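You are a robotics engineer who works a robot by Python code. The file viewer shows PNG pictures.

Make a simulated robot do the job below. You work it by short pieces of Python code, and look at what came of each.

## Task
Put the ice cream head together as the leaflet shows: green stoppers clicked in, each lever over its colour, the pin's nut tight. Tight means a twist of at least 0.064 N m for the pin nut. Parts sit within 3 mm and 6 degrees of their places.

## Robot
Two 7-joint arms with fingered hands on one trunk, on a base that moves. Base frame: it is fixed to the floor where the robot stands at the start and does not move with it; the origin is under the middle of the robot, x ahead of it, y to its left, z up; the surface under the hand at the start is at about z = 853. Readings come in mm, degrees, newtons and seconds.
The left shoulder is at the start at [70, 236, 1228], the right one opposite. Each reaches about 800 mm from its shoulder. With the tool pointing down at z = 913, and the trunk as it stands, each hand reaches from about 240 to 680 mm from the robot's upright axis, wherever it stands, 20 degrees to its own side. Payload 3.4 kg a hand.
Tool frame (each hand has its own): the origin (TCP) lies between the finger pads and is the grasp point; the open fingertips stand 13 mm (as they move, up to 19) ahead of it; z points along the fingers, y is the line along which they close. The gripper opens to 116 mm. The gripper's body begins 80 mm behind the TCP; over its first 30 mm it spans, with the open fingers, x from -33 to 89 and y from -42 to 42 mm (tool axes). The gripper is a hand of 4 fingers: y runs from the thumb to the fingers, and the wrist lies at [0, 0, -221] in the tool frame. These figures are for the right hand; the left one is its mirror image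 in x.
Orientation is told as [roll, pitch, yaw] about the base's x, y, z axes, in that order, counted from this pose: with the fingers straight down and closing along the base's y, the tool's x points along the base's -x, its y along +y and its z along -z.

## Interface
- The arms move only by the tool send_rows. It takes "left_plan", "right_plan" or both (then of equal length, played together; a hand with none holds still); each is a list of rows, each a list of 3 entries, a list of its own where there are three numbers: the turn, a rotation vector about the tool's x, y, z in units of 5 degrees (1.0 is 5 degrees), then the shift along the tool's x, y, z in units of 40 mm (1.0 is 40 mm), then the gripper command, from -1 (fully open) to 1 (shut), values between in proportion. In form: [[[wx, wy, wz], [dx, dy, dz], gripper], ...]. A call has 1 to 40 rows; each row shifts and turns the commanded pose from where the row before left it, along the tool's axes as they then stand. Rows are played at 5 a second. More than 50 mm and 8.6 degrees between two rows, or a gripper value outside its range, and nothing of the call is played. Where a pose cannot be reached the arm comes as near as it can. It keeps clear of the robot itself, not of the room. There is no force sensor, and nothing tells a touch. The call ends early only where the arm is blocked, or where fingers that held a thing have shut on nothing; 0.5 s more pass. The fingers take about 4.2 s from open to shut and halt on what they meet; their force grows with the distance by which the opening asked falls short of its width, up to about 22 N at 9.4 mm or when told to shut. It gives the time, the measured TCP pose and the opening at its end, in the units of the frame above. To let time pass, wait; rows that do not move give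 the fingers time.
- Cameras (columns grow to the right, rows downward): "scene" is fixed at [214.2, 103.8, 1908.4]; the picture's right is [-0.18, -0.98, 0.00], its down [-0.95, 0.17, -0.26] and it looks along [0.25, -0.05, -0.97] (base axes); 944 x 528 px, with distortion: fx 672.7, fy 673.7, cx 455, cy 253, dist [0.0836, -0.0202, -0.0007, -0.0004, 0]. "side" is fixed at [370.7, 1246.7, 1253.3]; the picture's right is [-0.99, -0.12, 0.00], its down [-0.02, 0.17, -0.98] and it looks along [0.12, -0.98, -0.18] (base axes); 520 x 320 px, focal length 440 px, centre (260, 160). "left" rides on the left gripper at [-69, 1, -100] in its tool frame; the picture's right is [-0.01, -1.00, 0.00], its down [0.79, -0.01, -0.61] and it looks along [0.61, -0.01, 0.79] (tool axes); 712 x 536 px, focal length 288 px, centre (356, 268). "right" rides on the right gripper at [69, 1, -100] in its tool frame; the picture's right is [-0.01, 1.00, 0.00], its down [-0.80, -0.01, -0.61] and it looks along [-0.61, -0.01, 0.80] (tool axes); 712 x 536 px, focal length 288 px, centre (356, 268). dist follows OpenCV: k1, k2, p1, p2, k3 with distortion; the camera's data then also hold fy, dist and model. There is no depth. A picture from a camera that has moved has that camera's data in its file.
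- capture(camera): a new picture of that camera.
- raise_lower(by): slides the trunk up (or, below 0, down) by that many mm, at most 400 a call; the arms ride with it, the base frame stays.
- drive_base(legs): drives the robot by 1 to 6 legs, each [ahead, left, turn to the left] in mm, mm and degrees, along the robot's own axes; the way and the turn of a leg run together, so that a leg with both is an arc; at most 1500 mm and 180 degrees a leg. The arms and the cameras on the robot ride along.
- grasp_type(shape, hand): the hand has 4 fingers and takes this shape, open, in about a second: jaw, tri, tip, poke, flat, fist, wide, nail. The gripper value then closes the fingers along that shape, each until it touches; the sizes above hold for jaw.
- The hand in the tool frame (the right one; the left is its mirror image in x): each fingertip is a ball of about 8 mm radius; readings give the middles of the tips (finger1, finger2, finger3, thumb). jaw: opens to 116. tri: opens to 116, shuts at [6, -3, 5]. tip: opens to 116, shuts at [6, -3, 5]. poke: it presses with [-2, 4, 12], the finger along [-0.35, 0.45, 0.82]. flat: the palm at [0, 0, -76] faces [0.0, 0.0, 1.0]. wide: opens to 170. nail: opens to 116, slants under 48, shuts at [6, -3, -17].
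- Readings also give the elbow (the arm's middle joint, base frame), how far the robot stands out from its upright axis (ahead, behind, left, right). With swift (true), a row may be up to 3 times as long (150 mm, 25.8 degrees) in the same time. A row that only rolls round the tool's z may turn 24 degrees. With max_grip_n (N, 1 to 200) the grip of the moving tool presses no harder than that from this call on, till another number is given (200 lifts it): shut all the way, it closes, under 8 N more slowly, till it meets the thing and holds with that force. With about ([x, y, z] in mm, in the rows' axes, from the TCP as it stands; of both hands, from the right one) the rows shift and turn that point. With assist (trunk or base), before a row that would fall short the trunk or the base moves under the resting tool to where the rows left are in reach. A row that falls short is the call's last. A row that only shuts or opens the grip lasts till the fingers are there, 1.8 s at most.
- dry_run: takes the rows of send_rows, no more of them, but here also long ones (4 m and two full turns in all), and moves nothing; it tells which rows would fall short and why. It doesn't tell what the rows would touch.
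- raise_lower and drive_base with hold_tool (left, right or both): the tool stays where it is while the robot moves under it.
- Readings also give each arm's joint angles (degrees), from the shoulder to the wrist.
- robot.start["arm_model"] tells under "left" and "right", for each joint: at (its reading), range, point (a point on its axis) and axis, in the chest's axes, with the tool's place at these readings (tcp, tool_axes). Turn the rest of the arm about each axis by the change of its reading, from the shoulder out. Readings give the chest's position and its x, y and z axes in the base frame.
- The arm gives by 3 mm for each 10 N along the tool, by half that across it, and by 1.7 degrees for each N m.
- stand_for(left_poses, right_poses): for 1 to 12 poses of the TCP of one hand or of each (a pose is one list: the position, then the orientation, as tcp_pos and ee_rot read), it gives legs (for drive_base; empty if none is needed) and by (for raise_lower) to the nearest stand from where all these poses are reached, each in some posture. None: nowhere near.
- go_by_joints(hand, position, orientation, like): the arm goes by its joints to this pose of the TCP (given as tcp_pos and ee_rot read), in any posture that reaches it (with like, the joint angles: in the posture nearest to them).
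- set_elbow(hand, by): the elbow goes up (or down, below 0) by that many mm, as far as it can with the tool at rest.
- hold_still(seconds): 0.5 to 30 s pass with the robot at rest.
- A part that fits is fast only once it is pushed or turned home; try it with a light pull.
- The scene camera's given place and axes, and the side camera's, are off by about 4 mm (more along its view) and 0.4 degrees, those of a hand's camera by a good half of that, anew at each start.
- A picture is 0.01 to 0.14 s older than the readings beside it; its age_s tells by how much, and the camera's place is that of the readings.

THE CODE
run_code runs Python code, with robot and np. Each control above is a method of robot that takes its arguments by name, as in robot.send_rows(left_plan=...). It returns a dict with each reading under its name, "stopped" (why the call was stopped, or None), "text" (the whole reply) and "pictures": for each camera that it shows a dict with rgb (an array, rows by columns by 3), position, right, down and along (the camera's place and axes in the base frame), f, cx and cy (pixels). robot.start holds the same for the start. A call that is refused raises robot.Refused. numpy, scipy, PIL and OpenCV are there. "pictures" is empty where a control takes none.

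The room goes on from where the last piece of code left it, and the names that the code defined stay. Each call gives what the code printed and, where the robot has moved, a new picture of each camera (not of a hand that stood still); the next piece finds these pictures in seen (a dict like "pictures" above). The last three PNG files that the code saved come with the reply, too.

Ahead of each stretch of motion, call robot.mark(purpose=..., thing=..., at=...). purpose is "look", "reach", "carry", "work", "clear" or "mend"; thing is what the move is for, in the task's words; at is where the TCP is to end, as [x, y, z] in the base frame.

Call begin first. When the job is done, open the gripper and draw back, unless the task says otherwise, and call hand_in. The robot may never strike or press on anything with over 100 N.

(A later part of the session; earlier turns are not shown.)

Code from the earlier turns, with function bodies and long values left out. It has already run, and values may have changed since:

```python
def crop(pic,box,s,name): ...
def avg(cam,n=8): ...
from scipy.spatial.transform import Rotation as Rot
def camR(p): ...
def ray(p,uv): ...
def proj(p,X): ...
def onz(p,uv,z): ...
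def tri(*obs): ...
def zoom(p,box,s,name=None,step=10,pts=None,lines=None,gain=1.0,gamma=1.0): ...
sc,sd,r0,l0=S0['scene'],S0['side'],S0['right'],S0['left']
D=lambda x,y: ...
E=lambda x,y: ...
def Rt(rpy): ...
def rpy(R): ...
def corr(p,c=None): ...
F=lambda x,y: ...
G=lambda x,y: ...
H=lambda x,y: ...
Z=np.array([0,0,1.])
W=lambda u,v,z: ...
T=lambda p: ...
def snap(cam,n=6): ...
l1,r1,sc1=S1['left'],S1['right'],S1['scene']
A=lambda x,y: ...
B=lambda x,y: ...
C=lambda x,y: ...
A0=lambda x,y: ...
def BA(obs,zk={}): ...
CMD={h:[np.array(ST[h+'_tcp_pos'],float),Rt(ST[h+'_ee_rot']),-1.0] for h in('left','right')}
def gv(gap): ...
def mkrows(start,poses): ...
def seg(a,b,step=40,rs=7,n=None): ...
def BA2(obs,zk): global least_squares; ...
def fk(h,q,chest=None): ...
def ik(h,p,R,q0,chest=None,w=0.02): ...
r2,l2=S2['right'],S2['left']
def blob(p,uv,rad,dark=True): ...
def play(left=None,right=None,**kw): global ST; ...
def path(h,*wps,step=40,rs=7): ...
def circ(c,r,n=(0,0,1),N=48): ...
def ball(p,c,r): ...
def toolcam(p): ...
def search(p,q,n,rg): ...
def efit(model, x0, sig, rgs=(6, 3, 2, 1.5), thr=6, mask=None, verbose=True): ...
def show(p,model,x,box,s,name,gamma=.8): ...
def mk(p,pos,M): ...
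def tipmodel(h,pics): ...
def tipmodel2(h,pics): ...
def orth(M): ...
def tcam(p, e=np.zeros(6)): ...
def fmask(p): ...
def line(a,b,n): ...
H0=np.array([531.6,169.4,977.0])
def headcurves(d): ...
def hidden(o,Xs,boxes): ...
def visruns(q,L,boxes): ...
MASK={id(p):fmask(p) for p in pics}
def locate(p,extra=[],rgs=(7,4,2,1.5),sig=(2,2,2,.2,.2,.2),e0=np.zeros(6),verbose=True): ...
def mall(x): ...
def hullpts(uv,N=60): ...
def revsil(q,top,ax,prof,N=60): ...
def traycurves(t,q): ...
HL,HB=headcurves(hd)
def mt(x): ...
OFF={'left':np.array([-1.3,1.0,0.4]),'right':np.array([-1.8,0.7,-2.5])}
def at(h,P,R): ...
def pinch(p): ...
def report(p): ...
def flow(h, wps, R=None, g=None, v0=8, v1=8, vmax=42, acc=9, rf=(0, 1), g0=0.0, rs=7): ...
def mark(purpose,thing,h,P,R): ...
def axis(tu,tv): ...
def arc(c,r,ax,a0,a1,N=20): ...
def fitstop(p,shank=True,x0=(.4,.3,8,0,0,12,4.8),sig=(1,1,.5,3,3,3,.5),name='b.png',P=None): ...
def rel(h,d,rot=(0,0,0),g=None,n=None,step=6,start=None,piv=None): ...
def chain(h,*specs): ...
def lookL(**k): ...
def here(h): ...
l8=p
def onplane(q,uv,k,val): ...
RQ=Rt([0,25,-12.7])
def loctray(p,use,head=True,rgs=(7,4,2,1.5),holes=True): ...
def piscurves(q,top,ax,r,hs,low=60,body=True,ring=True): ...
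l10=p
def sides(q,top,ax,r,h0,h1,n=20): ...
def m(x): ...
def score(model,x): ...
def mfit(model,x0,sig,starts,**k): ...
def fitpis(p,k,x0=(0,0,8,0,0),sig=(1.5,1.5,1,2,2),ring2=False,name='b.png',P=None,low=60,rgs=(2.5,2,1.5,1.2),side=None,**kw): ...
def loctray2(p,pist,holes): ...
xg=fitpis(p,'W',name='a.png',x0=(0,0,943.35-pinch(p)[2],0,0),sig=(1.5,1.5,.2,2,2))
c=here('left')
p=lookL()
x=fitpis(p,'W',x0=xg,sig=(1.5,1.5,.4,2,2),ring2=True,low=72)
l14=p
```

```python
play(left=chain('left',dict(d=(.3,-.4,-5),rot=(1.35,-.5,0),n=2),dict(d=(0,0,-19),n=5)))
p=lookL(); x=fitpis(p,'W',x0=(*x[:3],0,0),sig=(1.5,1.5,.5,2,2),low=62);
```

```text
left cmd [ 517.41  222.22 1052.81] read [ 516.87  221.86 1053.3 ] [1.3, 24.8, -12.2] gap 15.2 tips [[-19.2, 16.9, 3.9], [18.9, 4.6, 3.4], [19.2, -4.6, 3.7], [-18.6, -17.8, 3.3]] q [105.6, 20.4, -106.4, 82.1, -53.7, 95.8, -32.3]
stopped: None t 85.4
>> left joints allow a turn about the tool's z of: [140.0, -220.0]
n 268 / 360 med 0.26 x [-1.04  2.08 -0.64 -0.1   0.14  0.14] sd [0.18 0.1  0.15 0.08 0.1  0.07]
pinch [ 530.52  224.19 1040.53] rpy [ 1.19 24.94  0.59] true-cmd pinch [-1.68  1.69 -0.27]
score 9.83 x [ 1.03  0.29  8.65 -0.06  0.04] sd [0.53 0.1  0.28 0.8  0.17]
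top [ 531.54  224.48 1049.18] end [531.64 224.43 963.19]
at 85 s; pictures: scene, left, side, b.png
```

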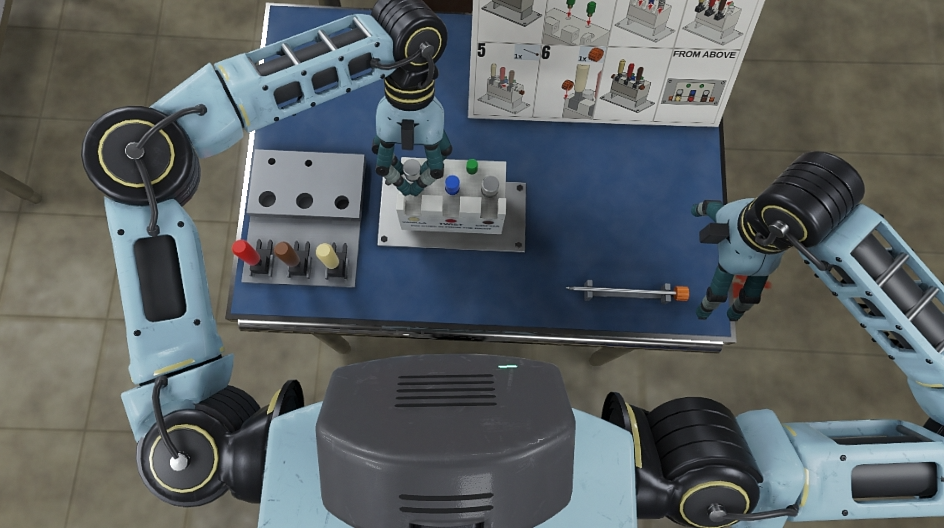

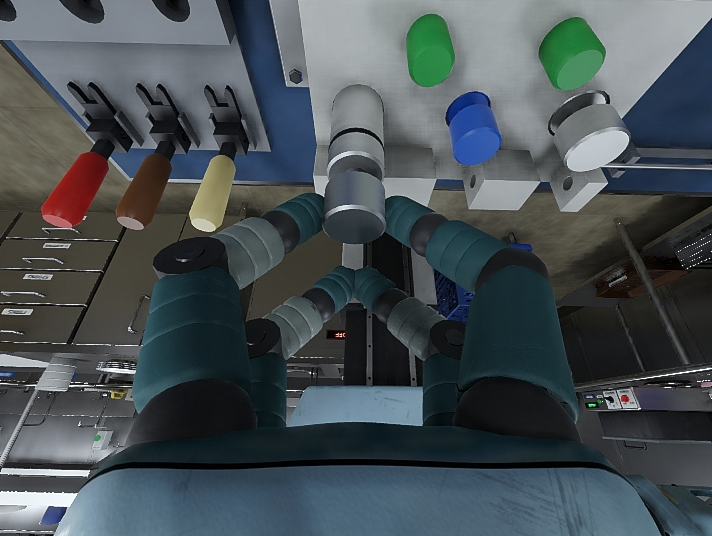

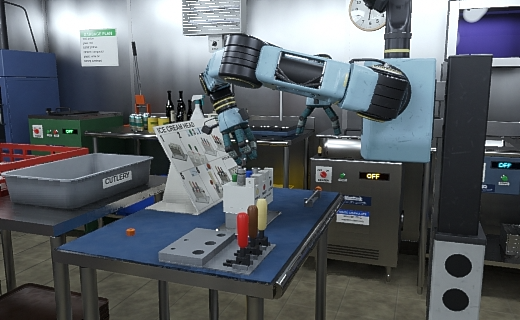

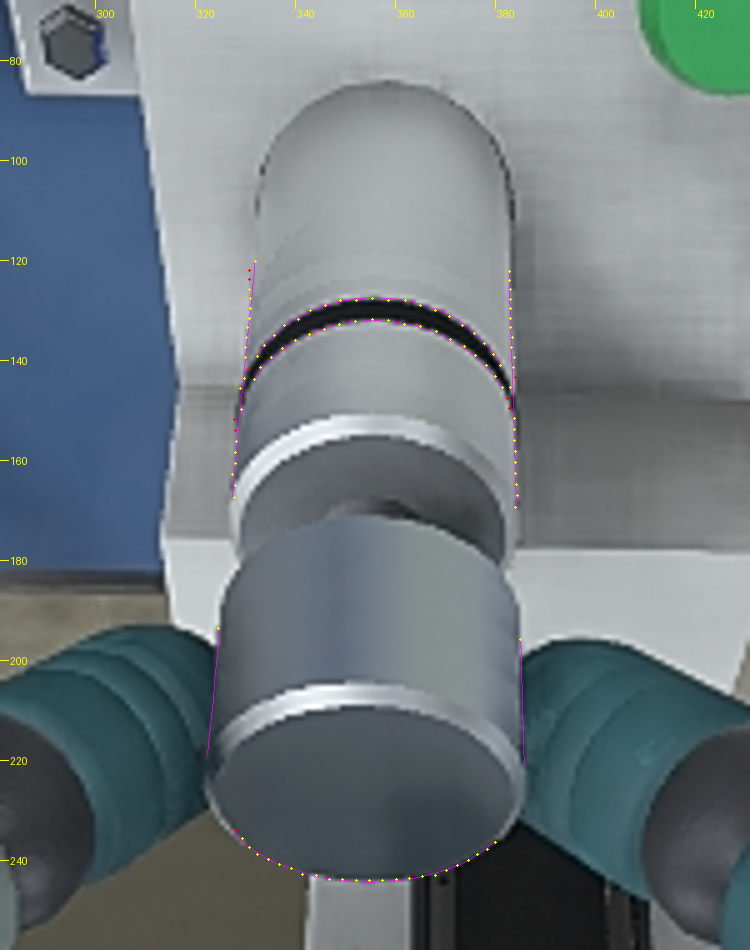

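```python
l15=p
mark('work','steel piston','left',(530.6,224.2,994),RQ)
play(left=chain('left',dict(d=(0,0,-39.5),n=5),dict(d=(0,0,-8.3),n=3)))
p=lookL(sig=(3,3,3,.4,.4,.4)); fitpis(p,'W',x0=(0,0,26,0,0),sig=(.2,1,2,.3,.3),ring=False,body=False,P=H0+[0,55,0]); l16=p
zoom(l16,(0,110,270,310),5,'a.png',gamma=.55); zoom(l10,(0,55,220,220),6,'b.png',gamma=.55); zoom(sd,(215,235,275,280),20,'c.png',gamma=.5)
```

```text
left cmd [ 517.41  222.22 1005.01] read [ 517.46  223.33 1007.3 ] [1.4, 24.4, -12.3] gap 15.2 tips [[-19.2, 16.9, 3.9], [18.9, 4.6, 3.4], [19.2, -4.6, 3.7], [-18.6, -17.8, 3.3]] q [101.1, 20.0, -108.5, 82.3, -57.4, 91.3, -33.1]
stopped: None t 87.3
>> left joints allow a turn about the tool's z of: [140.0, -220.0]
n 239 / 392 med 0.3 x [-1.09  0.77 -0.59  0.01  0.23  0.23] sd [0.07 0.05 0.1  0.06 0.09 0.05]
pinch [531.13 224.38 994.66] rpy [ 1.41 24.63  0.63] true-cmd pinch [-1.07  1.88  1.66]
score 7.33 x [ 0.    0.3  26.08  0.   -0.02] sd [0.2  0.15 0.15 0.3  0.3 ]
top [ 531.61  224.69 1003.08] end [531.6  224.73 917.08]
at 87 s; pictures: scene, left, side, a.png, b.png, c.png
```

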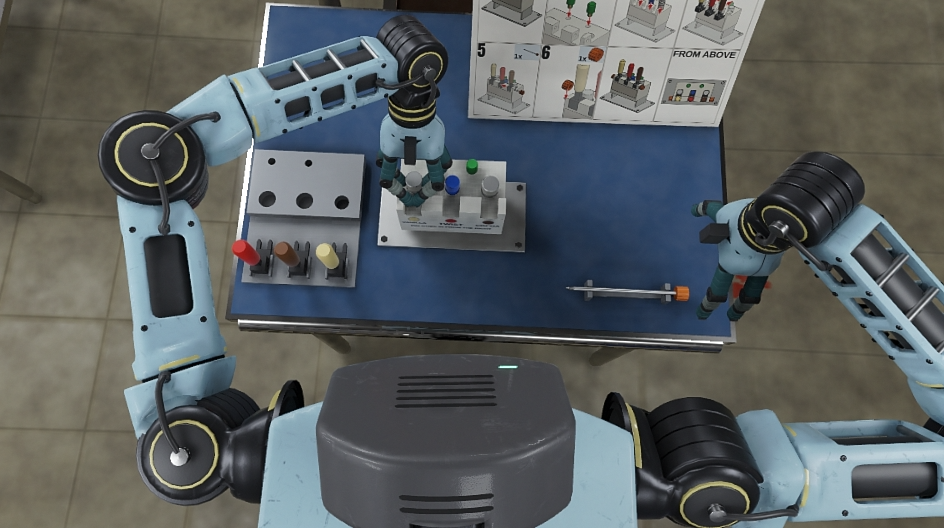

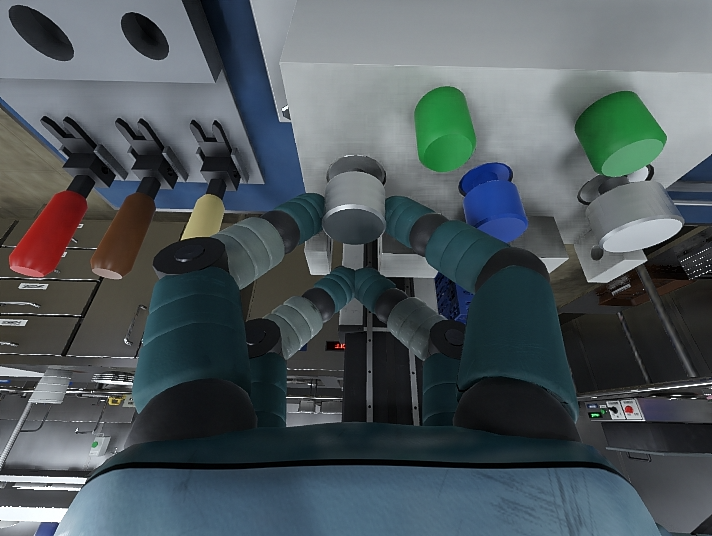

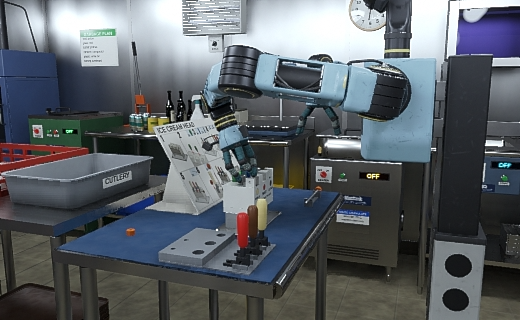

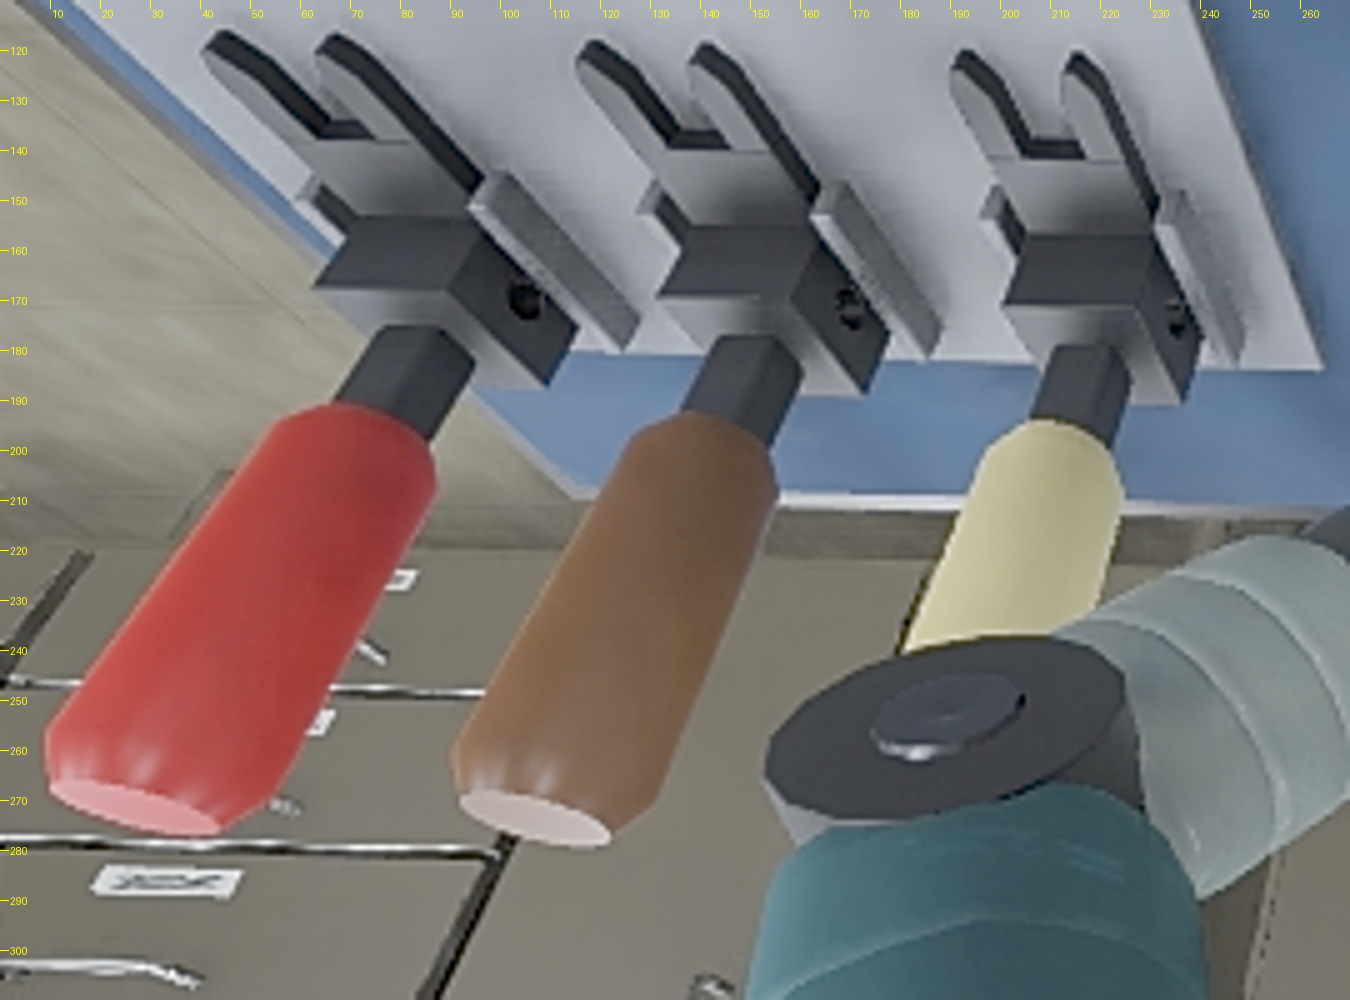

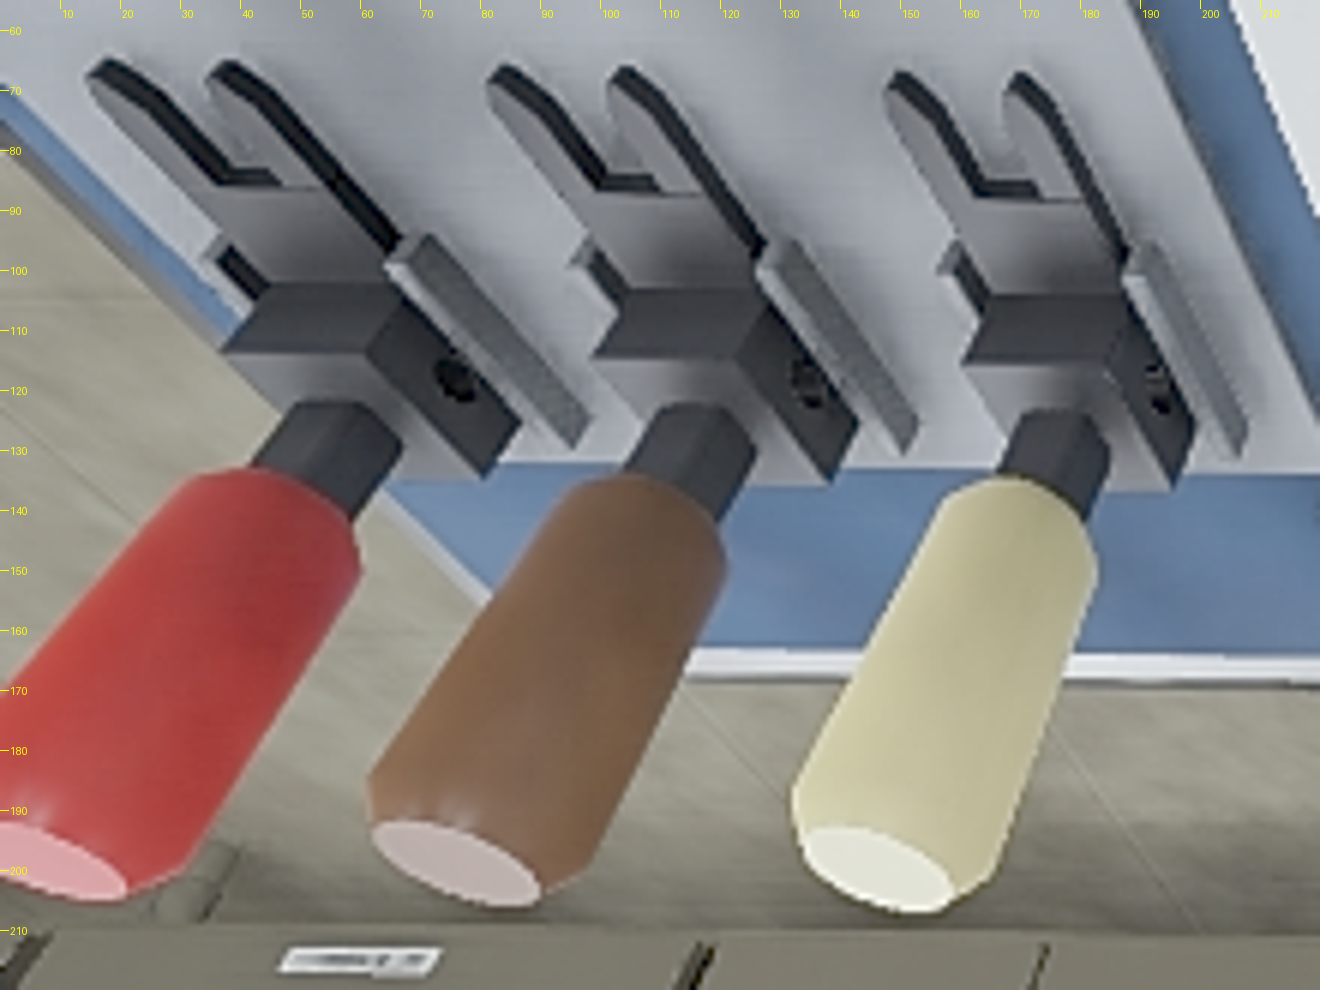

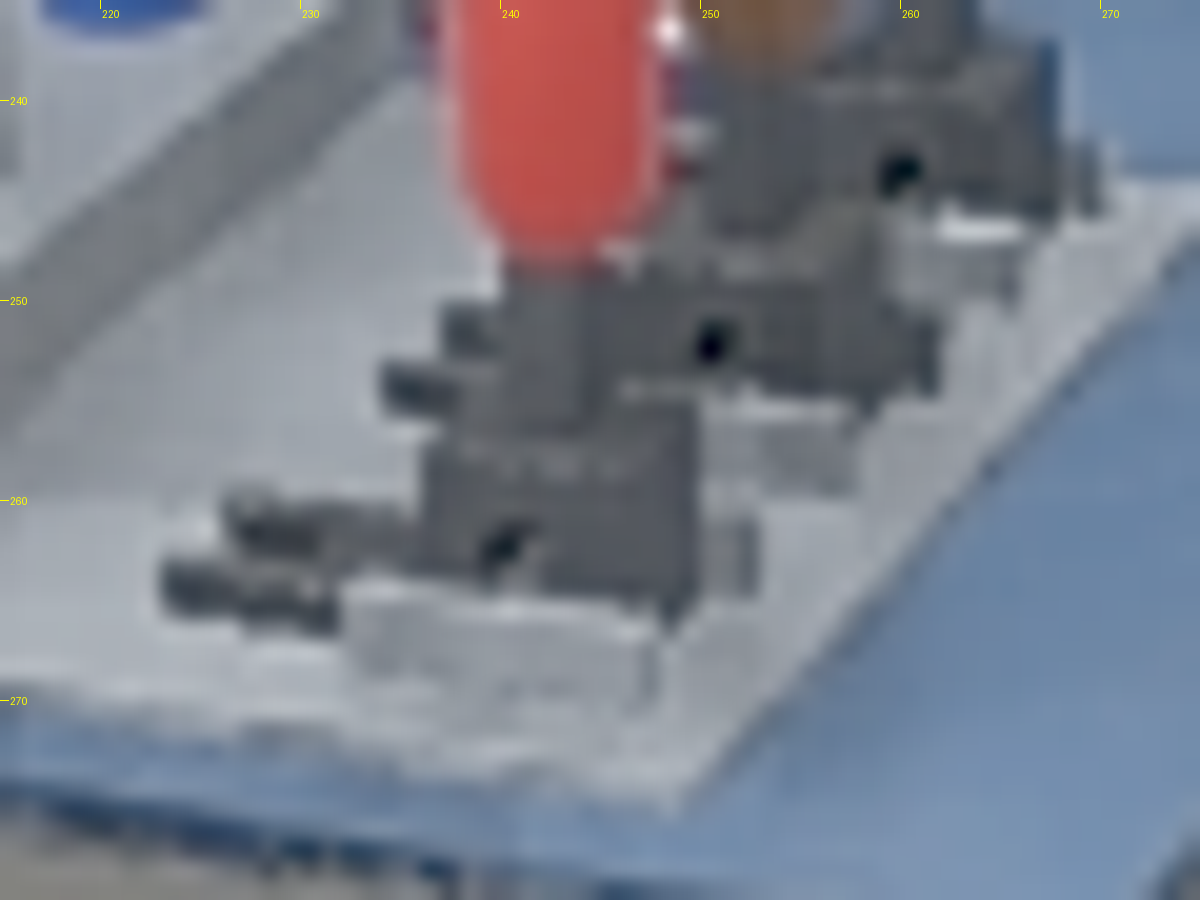

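```python
ln=['hf','hb','hw','ht','ft','fb','root','pg','fw','tap','tip','rh','top','rt','r1','h1','r2','h2','r3','h3','ho']
ld=np.array([12,-12,12,10.5,-6,-11,27,5.8,12,38,44,3.7,107,9.2,12,7,10.5,68,7.5,76,0.])
def levcurves(d):
    hf,hb,hw,ht,ft,fb,root,pg,fw,tap,tip,rh=d[:12]; L=[]
    L+=[line([hf,-hw,ht],[hf,hw,ht],12),line([hf,-hw,ft],[hf,hw,ft],12),line([hb,-hw,ht],[hb,hw,ht],12),line([root,-pg,ft],[root,pg,ft],7),line([root,-pg,fb],[root,pg,fb],7)]
    for s in(-1,1):
        L+=[line([hf,s*hw,ht],[hb,s*hw,ht],10),line([hf,s*hw,ht],[hf,s*hw,ft],8),line([hb,s*hw,ht],[hb,s*hw,-3],6),circ([0,s*hw,0],rh,(0,1,0),N=14)]
        L+=[line([hf,s*fw,ft],[tap,s*fw,ft],14),line([root,s*pg,ft],[tap,s*pg,ft],7),line([hf+9,s*fw,fb],[tap,s*fw,fb],10),line([root,s*pg,fb],[tap,s*pg,fb],7)]
        mid=(pg+fw)/2
        for zz in(ft,fb): L+=[line([tap,s*fw,zz],[tip,s*(mid+1),zz],5),line([tap,s*pg,zz],[tip,s*(mid-1),zz],5)]
    bx=[([hb,-hw,-13],[hf,hw,ht]),([0,-fw,fb],[root,fw,ft]),([0,pg,fb],[tap,fw,ft]),([0,-fw,fb],[tap,-pg,ft]),([-5.5,-5.5,0],[5.5,5.5,40]),([-11,-11,32],[11,11,107])]
    for s in(-1,1): bx.append(([0,s*mid-2.2,fb],[tip-1.5,s*mid+2.2,ft]))
    return L,[(np.array(a,float),np.array(b,float)) for a,b in bx]
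def levcam(q,o,w):
    Rl=Rot.from_rotvec(np.radians(w)).as_matrix(); c=dict(q); c['position']=Rl.T@(q['position']-o)
    c['right'],c['down'],c['along']=camR(q)@Rl; return c
def handle(c,d): return revsil(c,[d[20],0,d[12]],Z,[(0,d[13]),(d[15],d[14]),(d[17],d[16]),(d[19],d[18])],70)
LO=np.array([[429.6,469.6,870.3],[429.6,409.6,870.3],[429.6,349.6,870.3]])
views=[(l2,(0,1,2)),(l10,(0,1,2)),(l16,(0,1)),(l14,(0,1,2)),(l1,(0,1,2)),(l8,(1,))]
QV=[tcam(pp,pp['e']) for pp,_ in views]
xlv=np.r_[ld,429.6,870.3,469.6,409.6,349.6,np.zeros(2*len(views))]
for it in range(2):
    LL,LB=levcurves(xlv[:21]); LR={(a,k):visruns(levcam(QV[a],LO[k],np.zeros(3)),LL,LB) for a,(pp,ks) in enumerate(views) for k in ks}
    def ml(x):
        LL,_=levcurves(x[:21]); out=[]
        for (a,k),runs in LR.items():
            c=levcam(QV[a],np.array([x[21],x[23+k],x[22]]),np.zeros(3)); sh=x[26+2*a:28+2*a]
            out+=[(views[a][0],proj(c,LL[i][r])+sh) for i,r in runs]+[(views[a][0],handle(c,x[:21])+sh)]
        return out
    xlv=efit(ml,xlv,np.r_[np.full(21,1.),1,1,.5,.5,.5,np.full(2*len(views),.15)],rgs=(3,2) if it==0 else (1.5,1.2),mask=MASK,thr=3,verbose=False)
print(dict(zip(ln,xlv[:21].round(2).tolist())),xlv[21:])
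show(l16,ml,xlv,(0,110,200,290),6,'a.png',gamma=.55); show(l10,ml,xlv,(0,55,220,220),6,'b.png',gamma=.55); show(l2,ml,xlv,(280,235,440,360),7,'c.png',gamma=.55)
```

```text
{'hf': 11.98, 'hb': -11.81, 'hw': 11.8, 'ht': 11.89, 'ft': -6.22, 'fb': -11.68, 'root': 27.53, 'pg': 5.59, 'fw': 11.99, 'tap': 39.29, 'tip': 43.56, 'rh': 4.35, 'top': 107.1, 'rt': 9.12, 'r1': 12.46, 'h1': 6.31, 'r2': 10.71, 'h2': 67.6, 'r3': 7.67, 'h3': 73.48, 'ho': -0.13} [428.51 869.17 469.51 409.52 349.54  -0.19   0.09   0.4   -0.16   0.09  -0.06   0.4    0.     0.06  -0.22  -0.84  -0.2 ]
at 87 s; pictures: a.png, b.png, c.png
```

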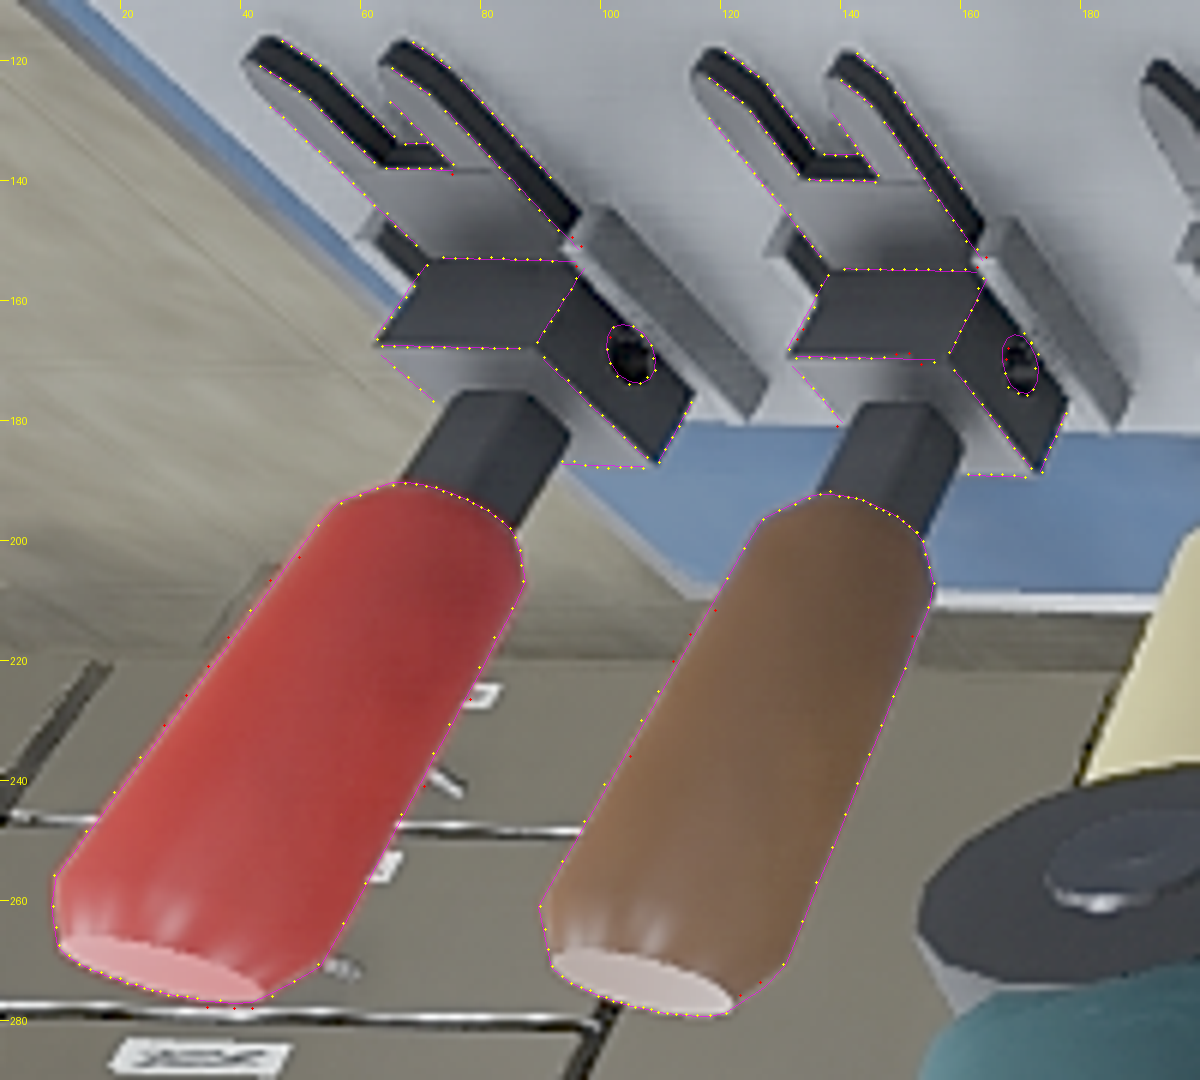

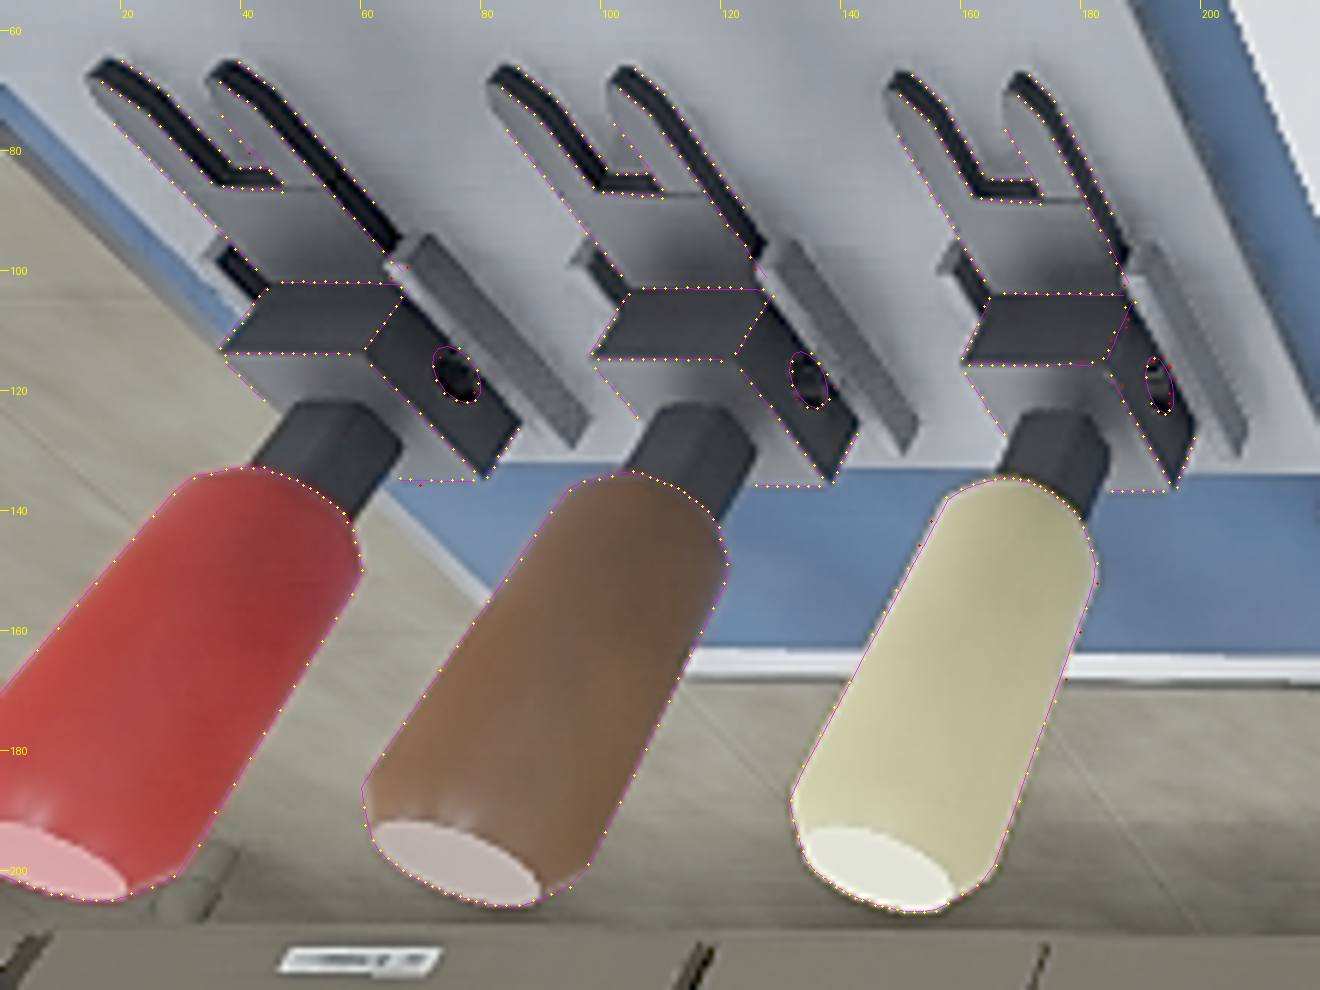

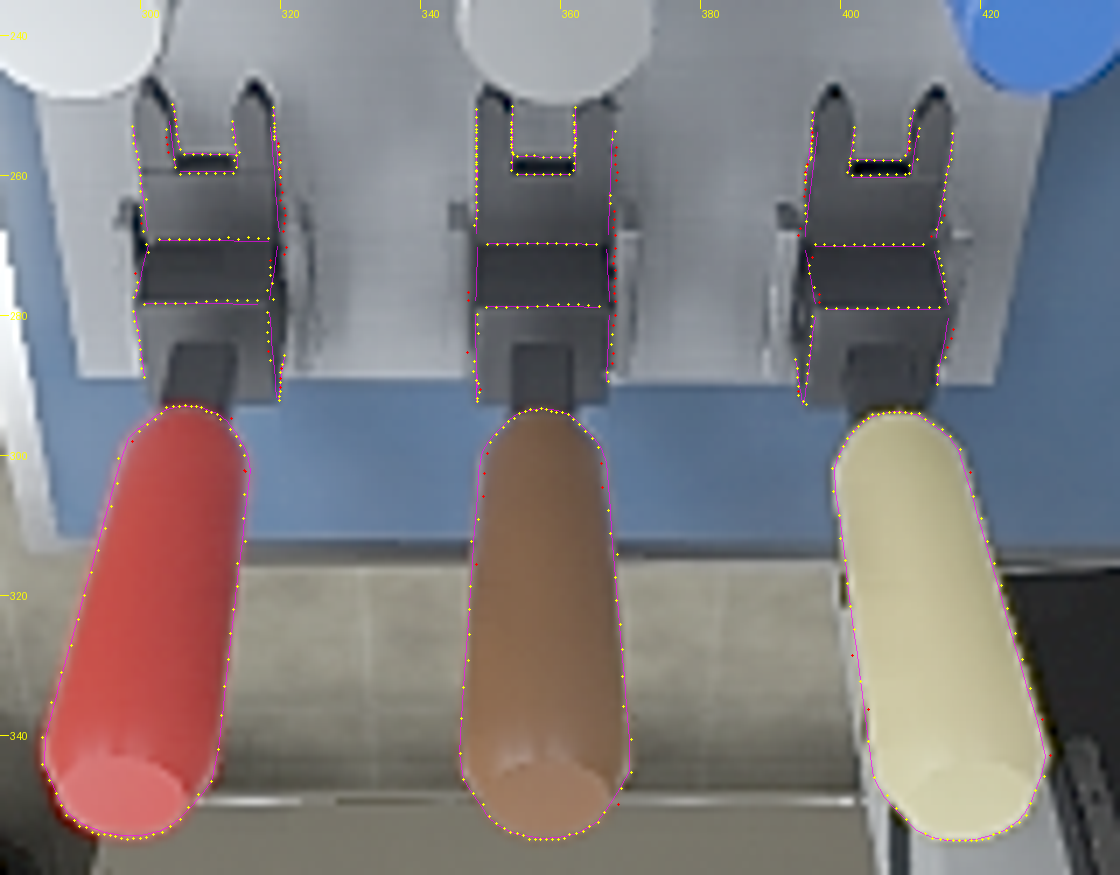

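```python
ld=xlv[:21].copy(); LO=np.array([[xlv[21],xlv[23+k],xlv[22]] for k in range(3)]); LL,LB=levcurves(ld)
RL=Rt([0,10,-12.7])
mark('clear','steel piston','left',(531,224.4,995),RQ)
play(left=chain('left',dict(d=(0,0,1.7),n=1),dict(d=(0,0,0),g=gv(34),n=1)))
mark('reach','vanilla lever','left',(428.5,349.5,964.3),RL)
OFF['left']=np.array([-1.5,2.0,0.0]); c=here('left')
play(left=flow('left',[(c[0],c[1],1050),(428.5,349.5,1050),(428.5,349.5,1000),(428.5,349.5,964.3)],R=RL,rf=(.15,.7),v1=6))
def levmodel(p,q,o,w,occ=[],hand=True,runs=None):
    c=levcam(q,o,w)
    return [(p,proj(c,LL[i][r])) for i,r in runs]+([(p,handle(c,ld))] if hand else [])
def levruns(q,o,occ=[],w=np.zeros(3)): return visruns(levcam(q,o,w),LL,LB+[(a-o,b-o) for a,b in occ])
# fixed edges near the table's front: tray floor, plate, mat
def fixedcurves(f):
    tf,tl_,tr,tz,pf,pl_,pr,pz,mf=f
    return [line([tf,tl_,tz],[tf,tr,tz],30),line([tf,tl_,tz],[505,tl_,tz],20),line([tf,tr,tz],[505,tr,tz],20),line([pf,pl_,pz],[pf,pr,pz],30),line([pf,pl_,pz],[590,pl_,pz],20),line([pf,pr,pz],[590,pr,pz],20)]
FX=np.array([401.6,499.6,319.6,856.2,471.6,289.4,49.4,857,344])
def loclev(p,ks):
    q0=tcam(p); runs=visruns(q0,HL,HB); lr={k:levruns(q0,LO[k]) for k in ks}; MASK[id(p)]=fmask(p); FC=fixedcurves(FX)[:3]; fr=visruns(q0,FC,HB)
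    def m(e):
        q=tcam(p,e); out=[(p,proj(q,HL[i][r])) for i,r in runs]+[(p,proj(q,FC[i][r])) for i,r in fr]
        for k in ks: out+=levmodel(p,q,LO[k],np.zeros(3),runs=lr[k])
        return out
    p['e']=mfit(m,[-1.3,1.7,-.3,0,0.1,0.05],(1,1,1,.12,.12,.12),[(0,0),(1.2,0),(-1.2,0),(0,1),(0,-1)],rgs=(4,3,2,1.5),mask=MASK,thr=3); p['m']=m; report(p)
p=snap('left'); loclev(p,[0,1,2]); show(p,p['m'],p['e'],(60,0,712,300),2,'a.png',gamma=.6); l17=p
```

```text
left cmd [ 517.41  222.22 1006.71] read [ 518.29  222.38 1007.8 ] [1.2, 24.5, -12.3] gap 34.6 tips [[-19.3, 24.2, 4.4], [19.0, 23.9, 4.8], [18.4, -27.1, 4.2], [-18.5, -24.7, 5.0]] q [101.2, 20.1, -108.4, 82.1, -57.2, 91.5, -33.4]
stopped: None t 89.0
>> left joints allow a turn about the tool's z of: [140.0, -220.0]
left cmd [412.67 347.5  972.23] read [412.89 347.58 973.  ] [0.2, 10.1, -12.8] gap 33.2 tips [[-19.3, 24.2, 4.4], [19.0, 23.9, 4.8], [18.7, -25.2, 4.7], [-18.5, -24.7, 5.0]] q [109.2, 59.6, -117.8, 131.8, -80.6, 79.2, -22.8]
stopped: None t 92.6
>> left joints allow a turn about the tool's z of: [150.0, -200.0]
score 7.01 x [-1.5   2.08 -0.11 -0.18  0.18  0.05] sd [0.06 0.05 0.06 0.03 0.03 0.02]
pinch [428.67 349.63 964.88] rpy [ 0.02 10.28 -0.09] true-cmd pinch [-1.33  2.13  0.58]
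at 93 s; pictures: scene, left, side, a.png
```

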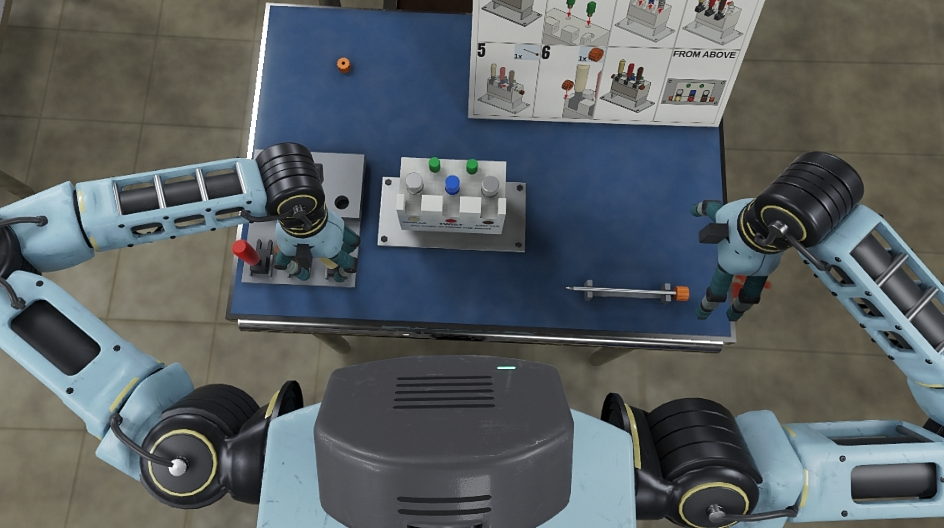

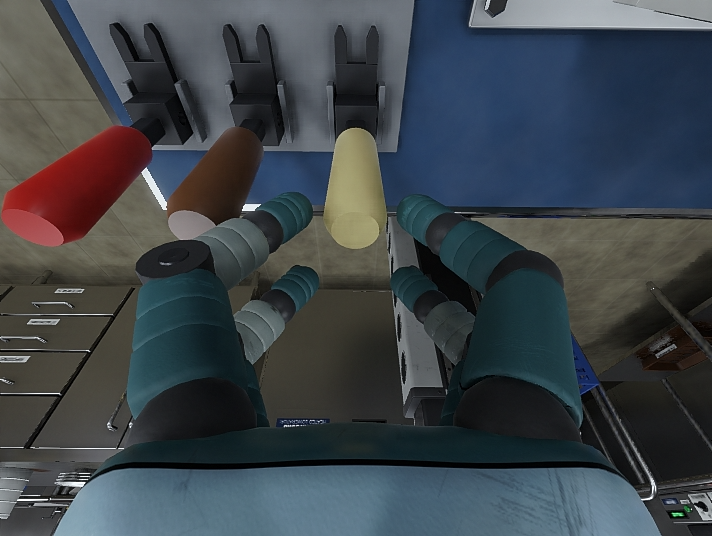

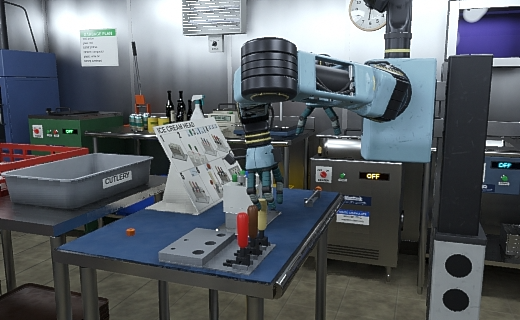

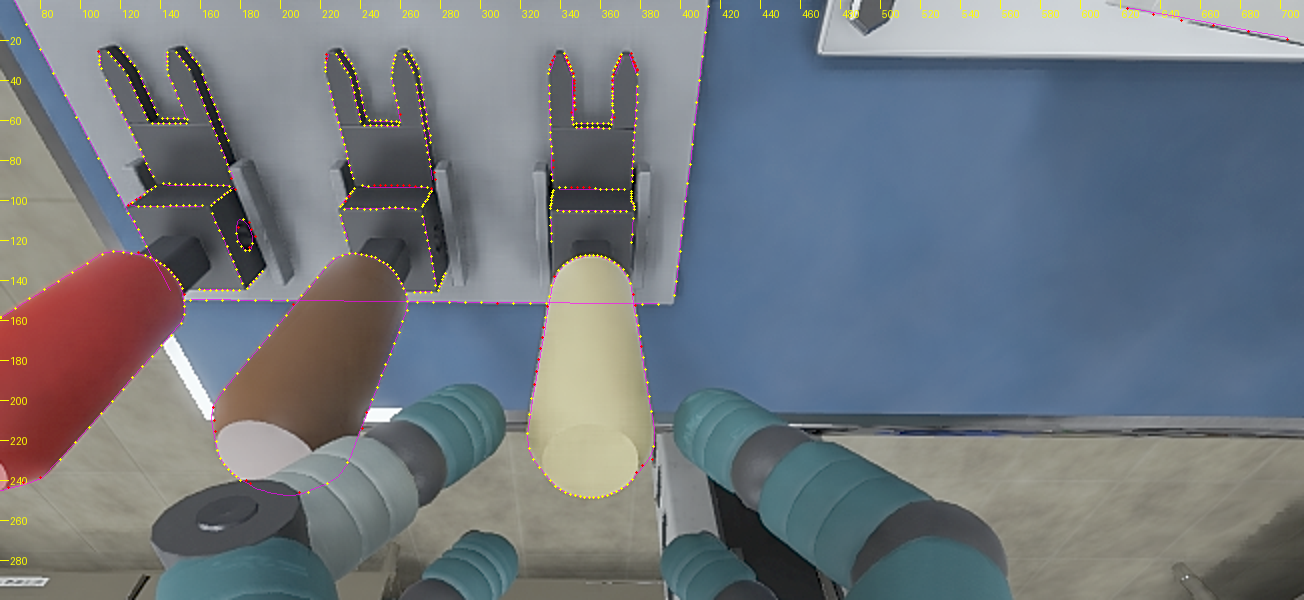

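```python
PB=[(H0+[-9,v-9,0],H0+[9,v+9,26]) for v in(-55,0,55)]+[(H0+[-12,v-5,0],H0+[12,v+5,26]) for v in(-55,0,55)]+[(H0+[-5,v-12.5,0],H0+[5,v+12.5,26]) for v in(-55,0,55)]
def fitlev(p,hp,x0=np.zeros(6),sig=(1.5,1.5,.3,1.5,1.5,2),name='b.png',occ=None,starts=((0,),(0,1),(0,-1),(0,0,0,1),(0,0,0,-1),(0,0,0,0,1),(0,0,0,0,-1))):
    q=tcam(p,p['e']); P=pinch(p); occ=HB+PB if occ is None else occ
    org=lambda x:P+x[:3]-Rot.from_rotvec(np.radians(x[3:6])).apply([0,0,hp])
    x0=np.array(x0,float); runs=levruns(q,org(x0),occ,x0[3:6])
    m=lambda x:levmodel(p,q,org(x),x[3:6],runs=runs)
    x=mfit(m,x0,sig,starts,rgs=(3,2,1.5,1.2),thr=3); o=org(x)
    print('hole',o,'fork tip',o+Rot.from_rotvec(np.radians(x[3:6])).apply([43.6,0,-13]))
    show(p,m,x,(276,10,436,260),4.5,name,gamma=.6); return x
hp=pinch(l17)[2]-LO[2][2]; print(hp); fitlev(l17,hp)
play(left=chain('left',dict(d=(0,0,0),g=1.0,n=2)))
p=snap('left'); loclev(p,[0,1]); xg=fitlev(p,hp,name='a.png')
mark('carry','vanilla lever','left',(498.6,224.4,990+hp),RL)
OFF['left']=np.array([-1.3,1.6,0.4]); c=here('left')
pl=flow('left',[(c[0],c[1],1030),(432,300,1098),(436,224.4,1096),(440,224.4,994+hp)],v0=6); print(robot.dry_run(left_plan=mkrows(CMD['left'],pl))['text'])
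play(left=pl)
p=lookL(sig=(1,1,1,.12,.12,.12)); x=fitlev(p,hp,xg); show(p,p['m'],p['e'],(200,0,712,130),2.5,'c.png')
```

```text
95.70852457136698
score 7.15 x [ 0.16 -0.06  0.3   0.    0.12 -0.27] sd [0.21 0.06 0.22 0.07 0.11 0.19]
hole [428.64 349.58 869.47] fork tip [472.22 349.38 856.39]
left cmd [412.67 347.5  972.23] read [413.24 346.94 973.1 ] [0.2, 10.1, -12.8] gap 14.2 tips [[-18.9, 18.6, 3.9], [19.7, 5.8, 3.1], [18.8, -3.7, 4.0], [-18.0, -15.6, 2.8]] q [109.1, 59.4, -117.7, 131.8, -80.6, 79.1, -22.7]
stopped: None t 94.8
>> left joints allow a turn about the tool's z of: [150.0, -200.0]
score 7.07 x [-1.74  1.94 -0.16 -0.19  0.2   0.08] sd [0.06 0.07 0.07 0.04 0.04 0.02]
pinch [428.78 348.86 964.92] rpy [ 0.01 10.3  -0.05] true-cmd pinch [-1.22  1.36  0.62]
score 6.73 x [-0.2   2.    0.51 -1.28  0.51  1.49] sd [0.23 0.07 0.23 0.08 0.11 0.2 ]
hole [427.75 348.72 869.75] fork tip [471.22 349.55 856.35]
every row is in reach
left fingertips at the last pose, as now bent (base frame): [[485.0, 138.0, 1090.0], [445.0, 133.0, 1098.0], [443.0, 124.0, 1097.0], [476.0, 105.0, 1091.0]]
left cmd [ 423.97  222.8  1097.24] read [ 425.33  221.42 1099.1 ] [0.3, 10.2, -12.8] gap 14.2 tips [[-18.9, 18.6, 3.9], [19.2, 4.8, 2.8], [18.8, -3.7, 4.0], [-19.2, -16.1, 2.4]] q [119.1, 32.9, -102.3, 117.1, -56.5, 85.1, -11.6]
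stopped: None t 97.6
>> left joints allow a turn about the tool's z of: [170.0, -220.0]
n 57 / 59 med 0.15 x [-0.99  1.94 -0.35  0.    0.1   0.05] sd [0.21 0.21 0.32 0.11 0.12 0.05]
pinch [ 441.62  223.38 1090.73] rpy [ 0.3  10.3  -0.05] true-cmd pinch [0.32 0.58 1.42]
score 7.58 x [ 0.63  2.01  0.88 -1.07 -0.11  3.87] sd [0.22 0.07 0.23 0.07 0.11 0.18]
hole [442.49 223.6  995.92] fork tip [486.02 226.3  982.98]
at 98 s; pictures: scene, left, side, a.png, b.png, c.png
```

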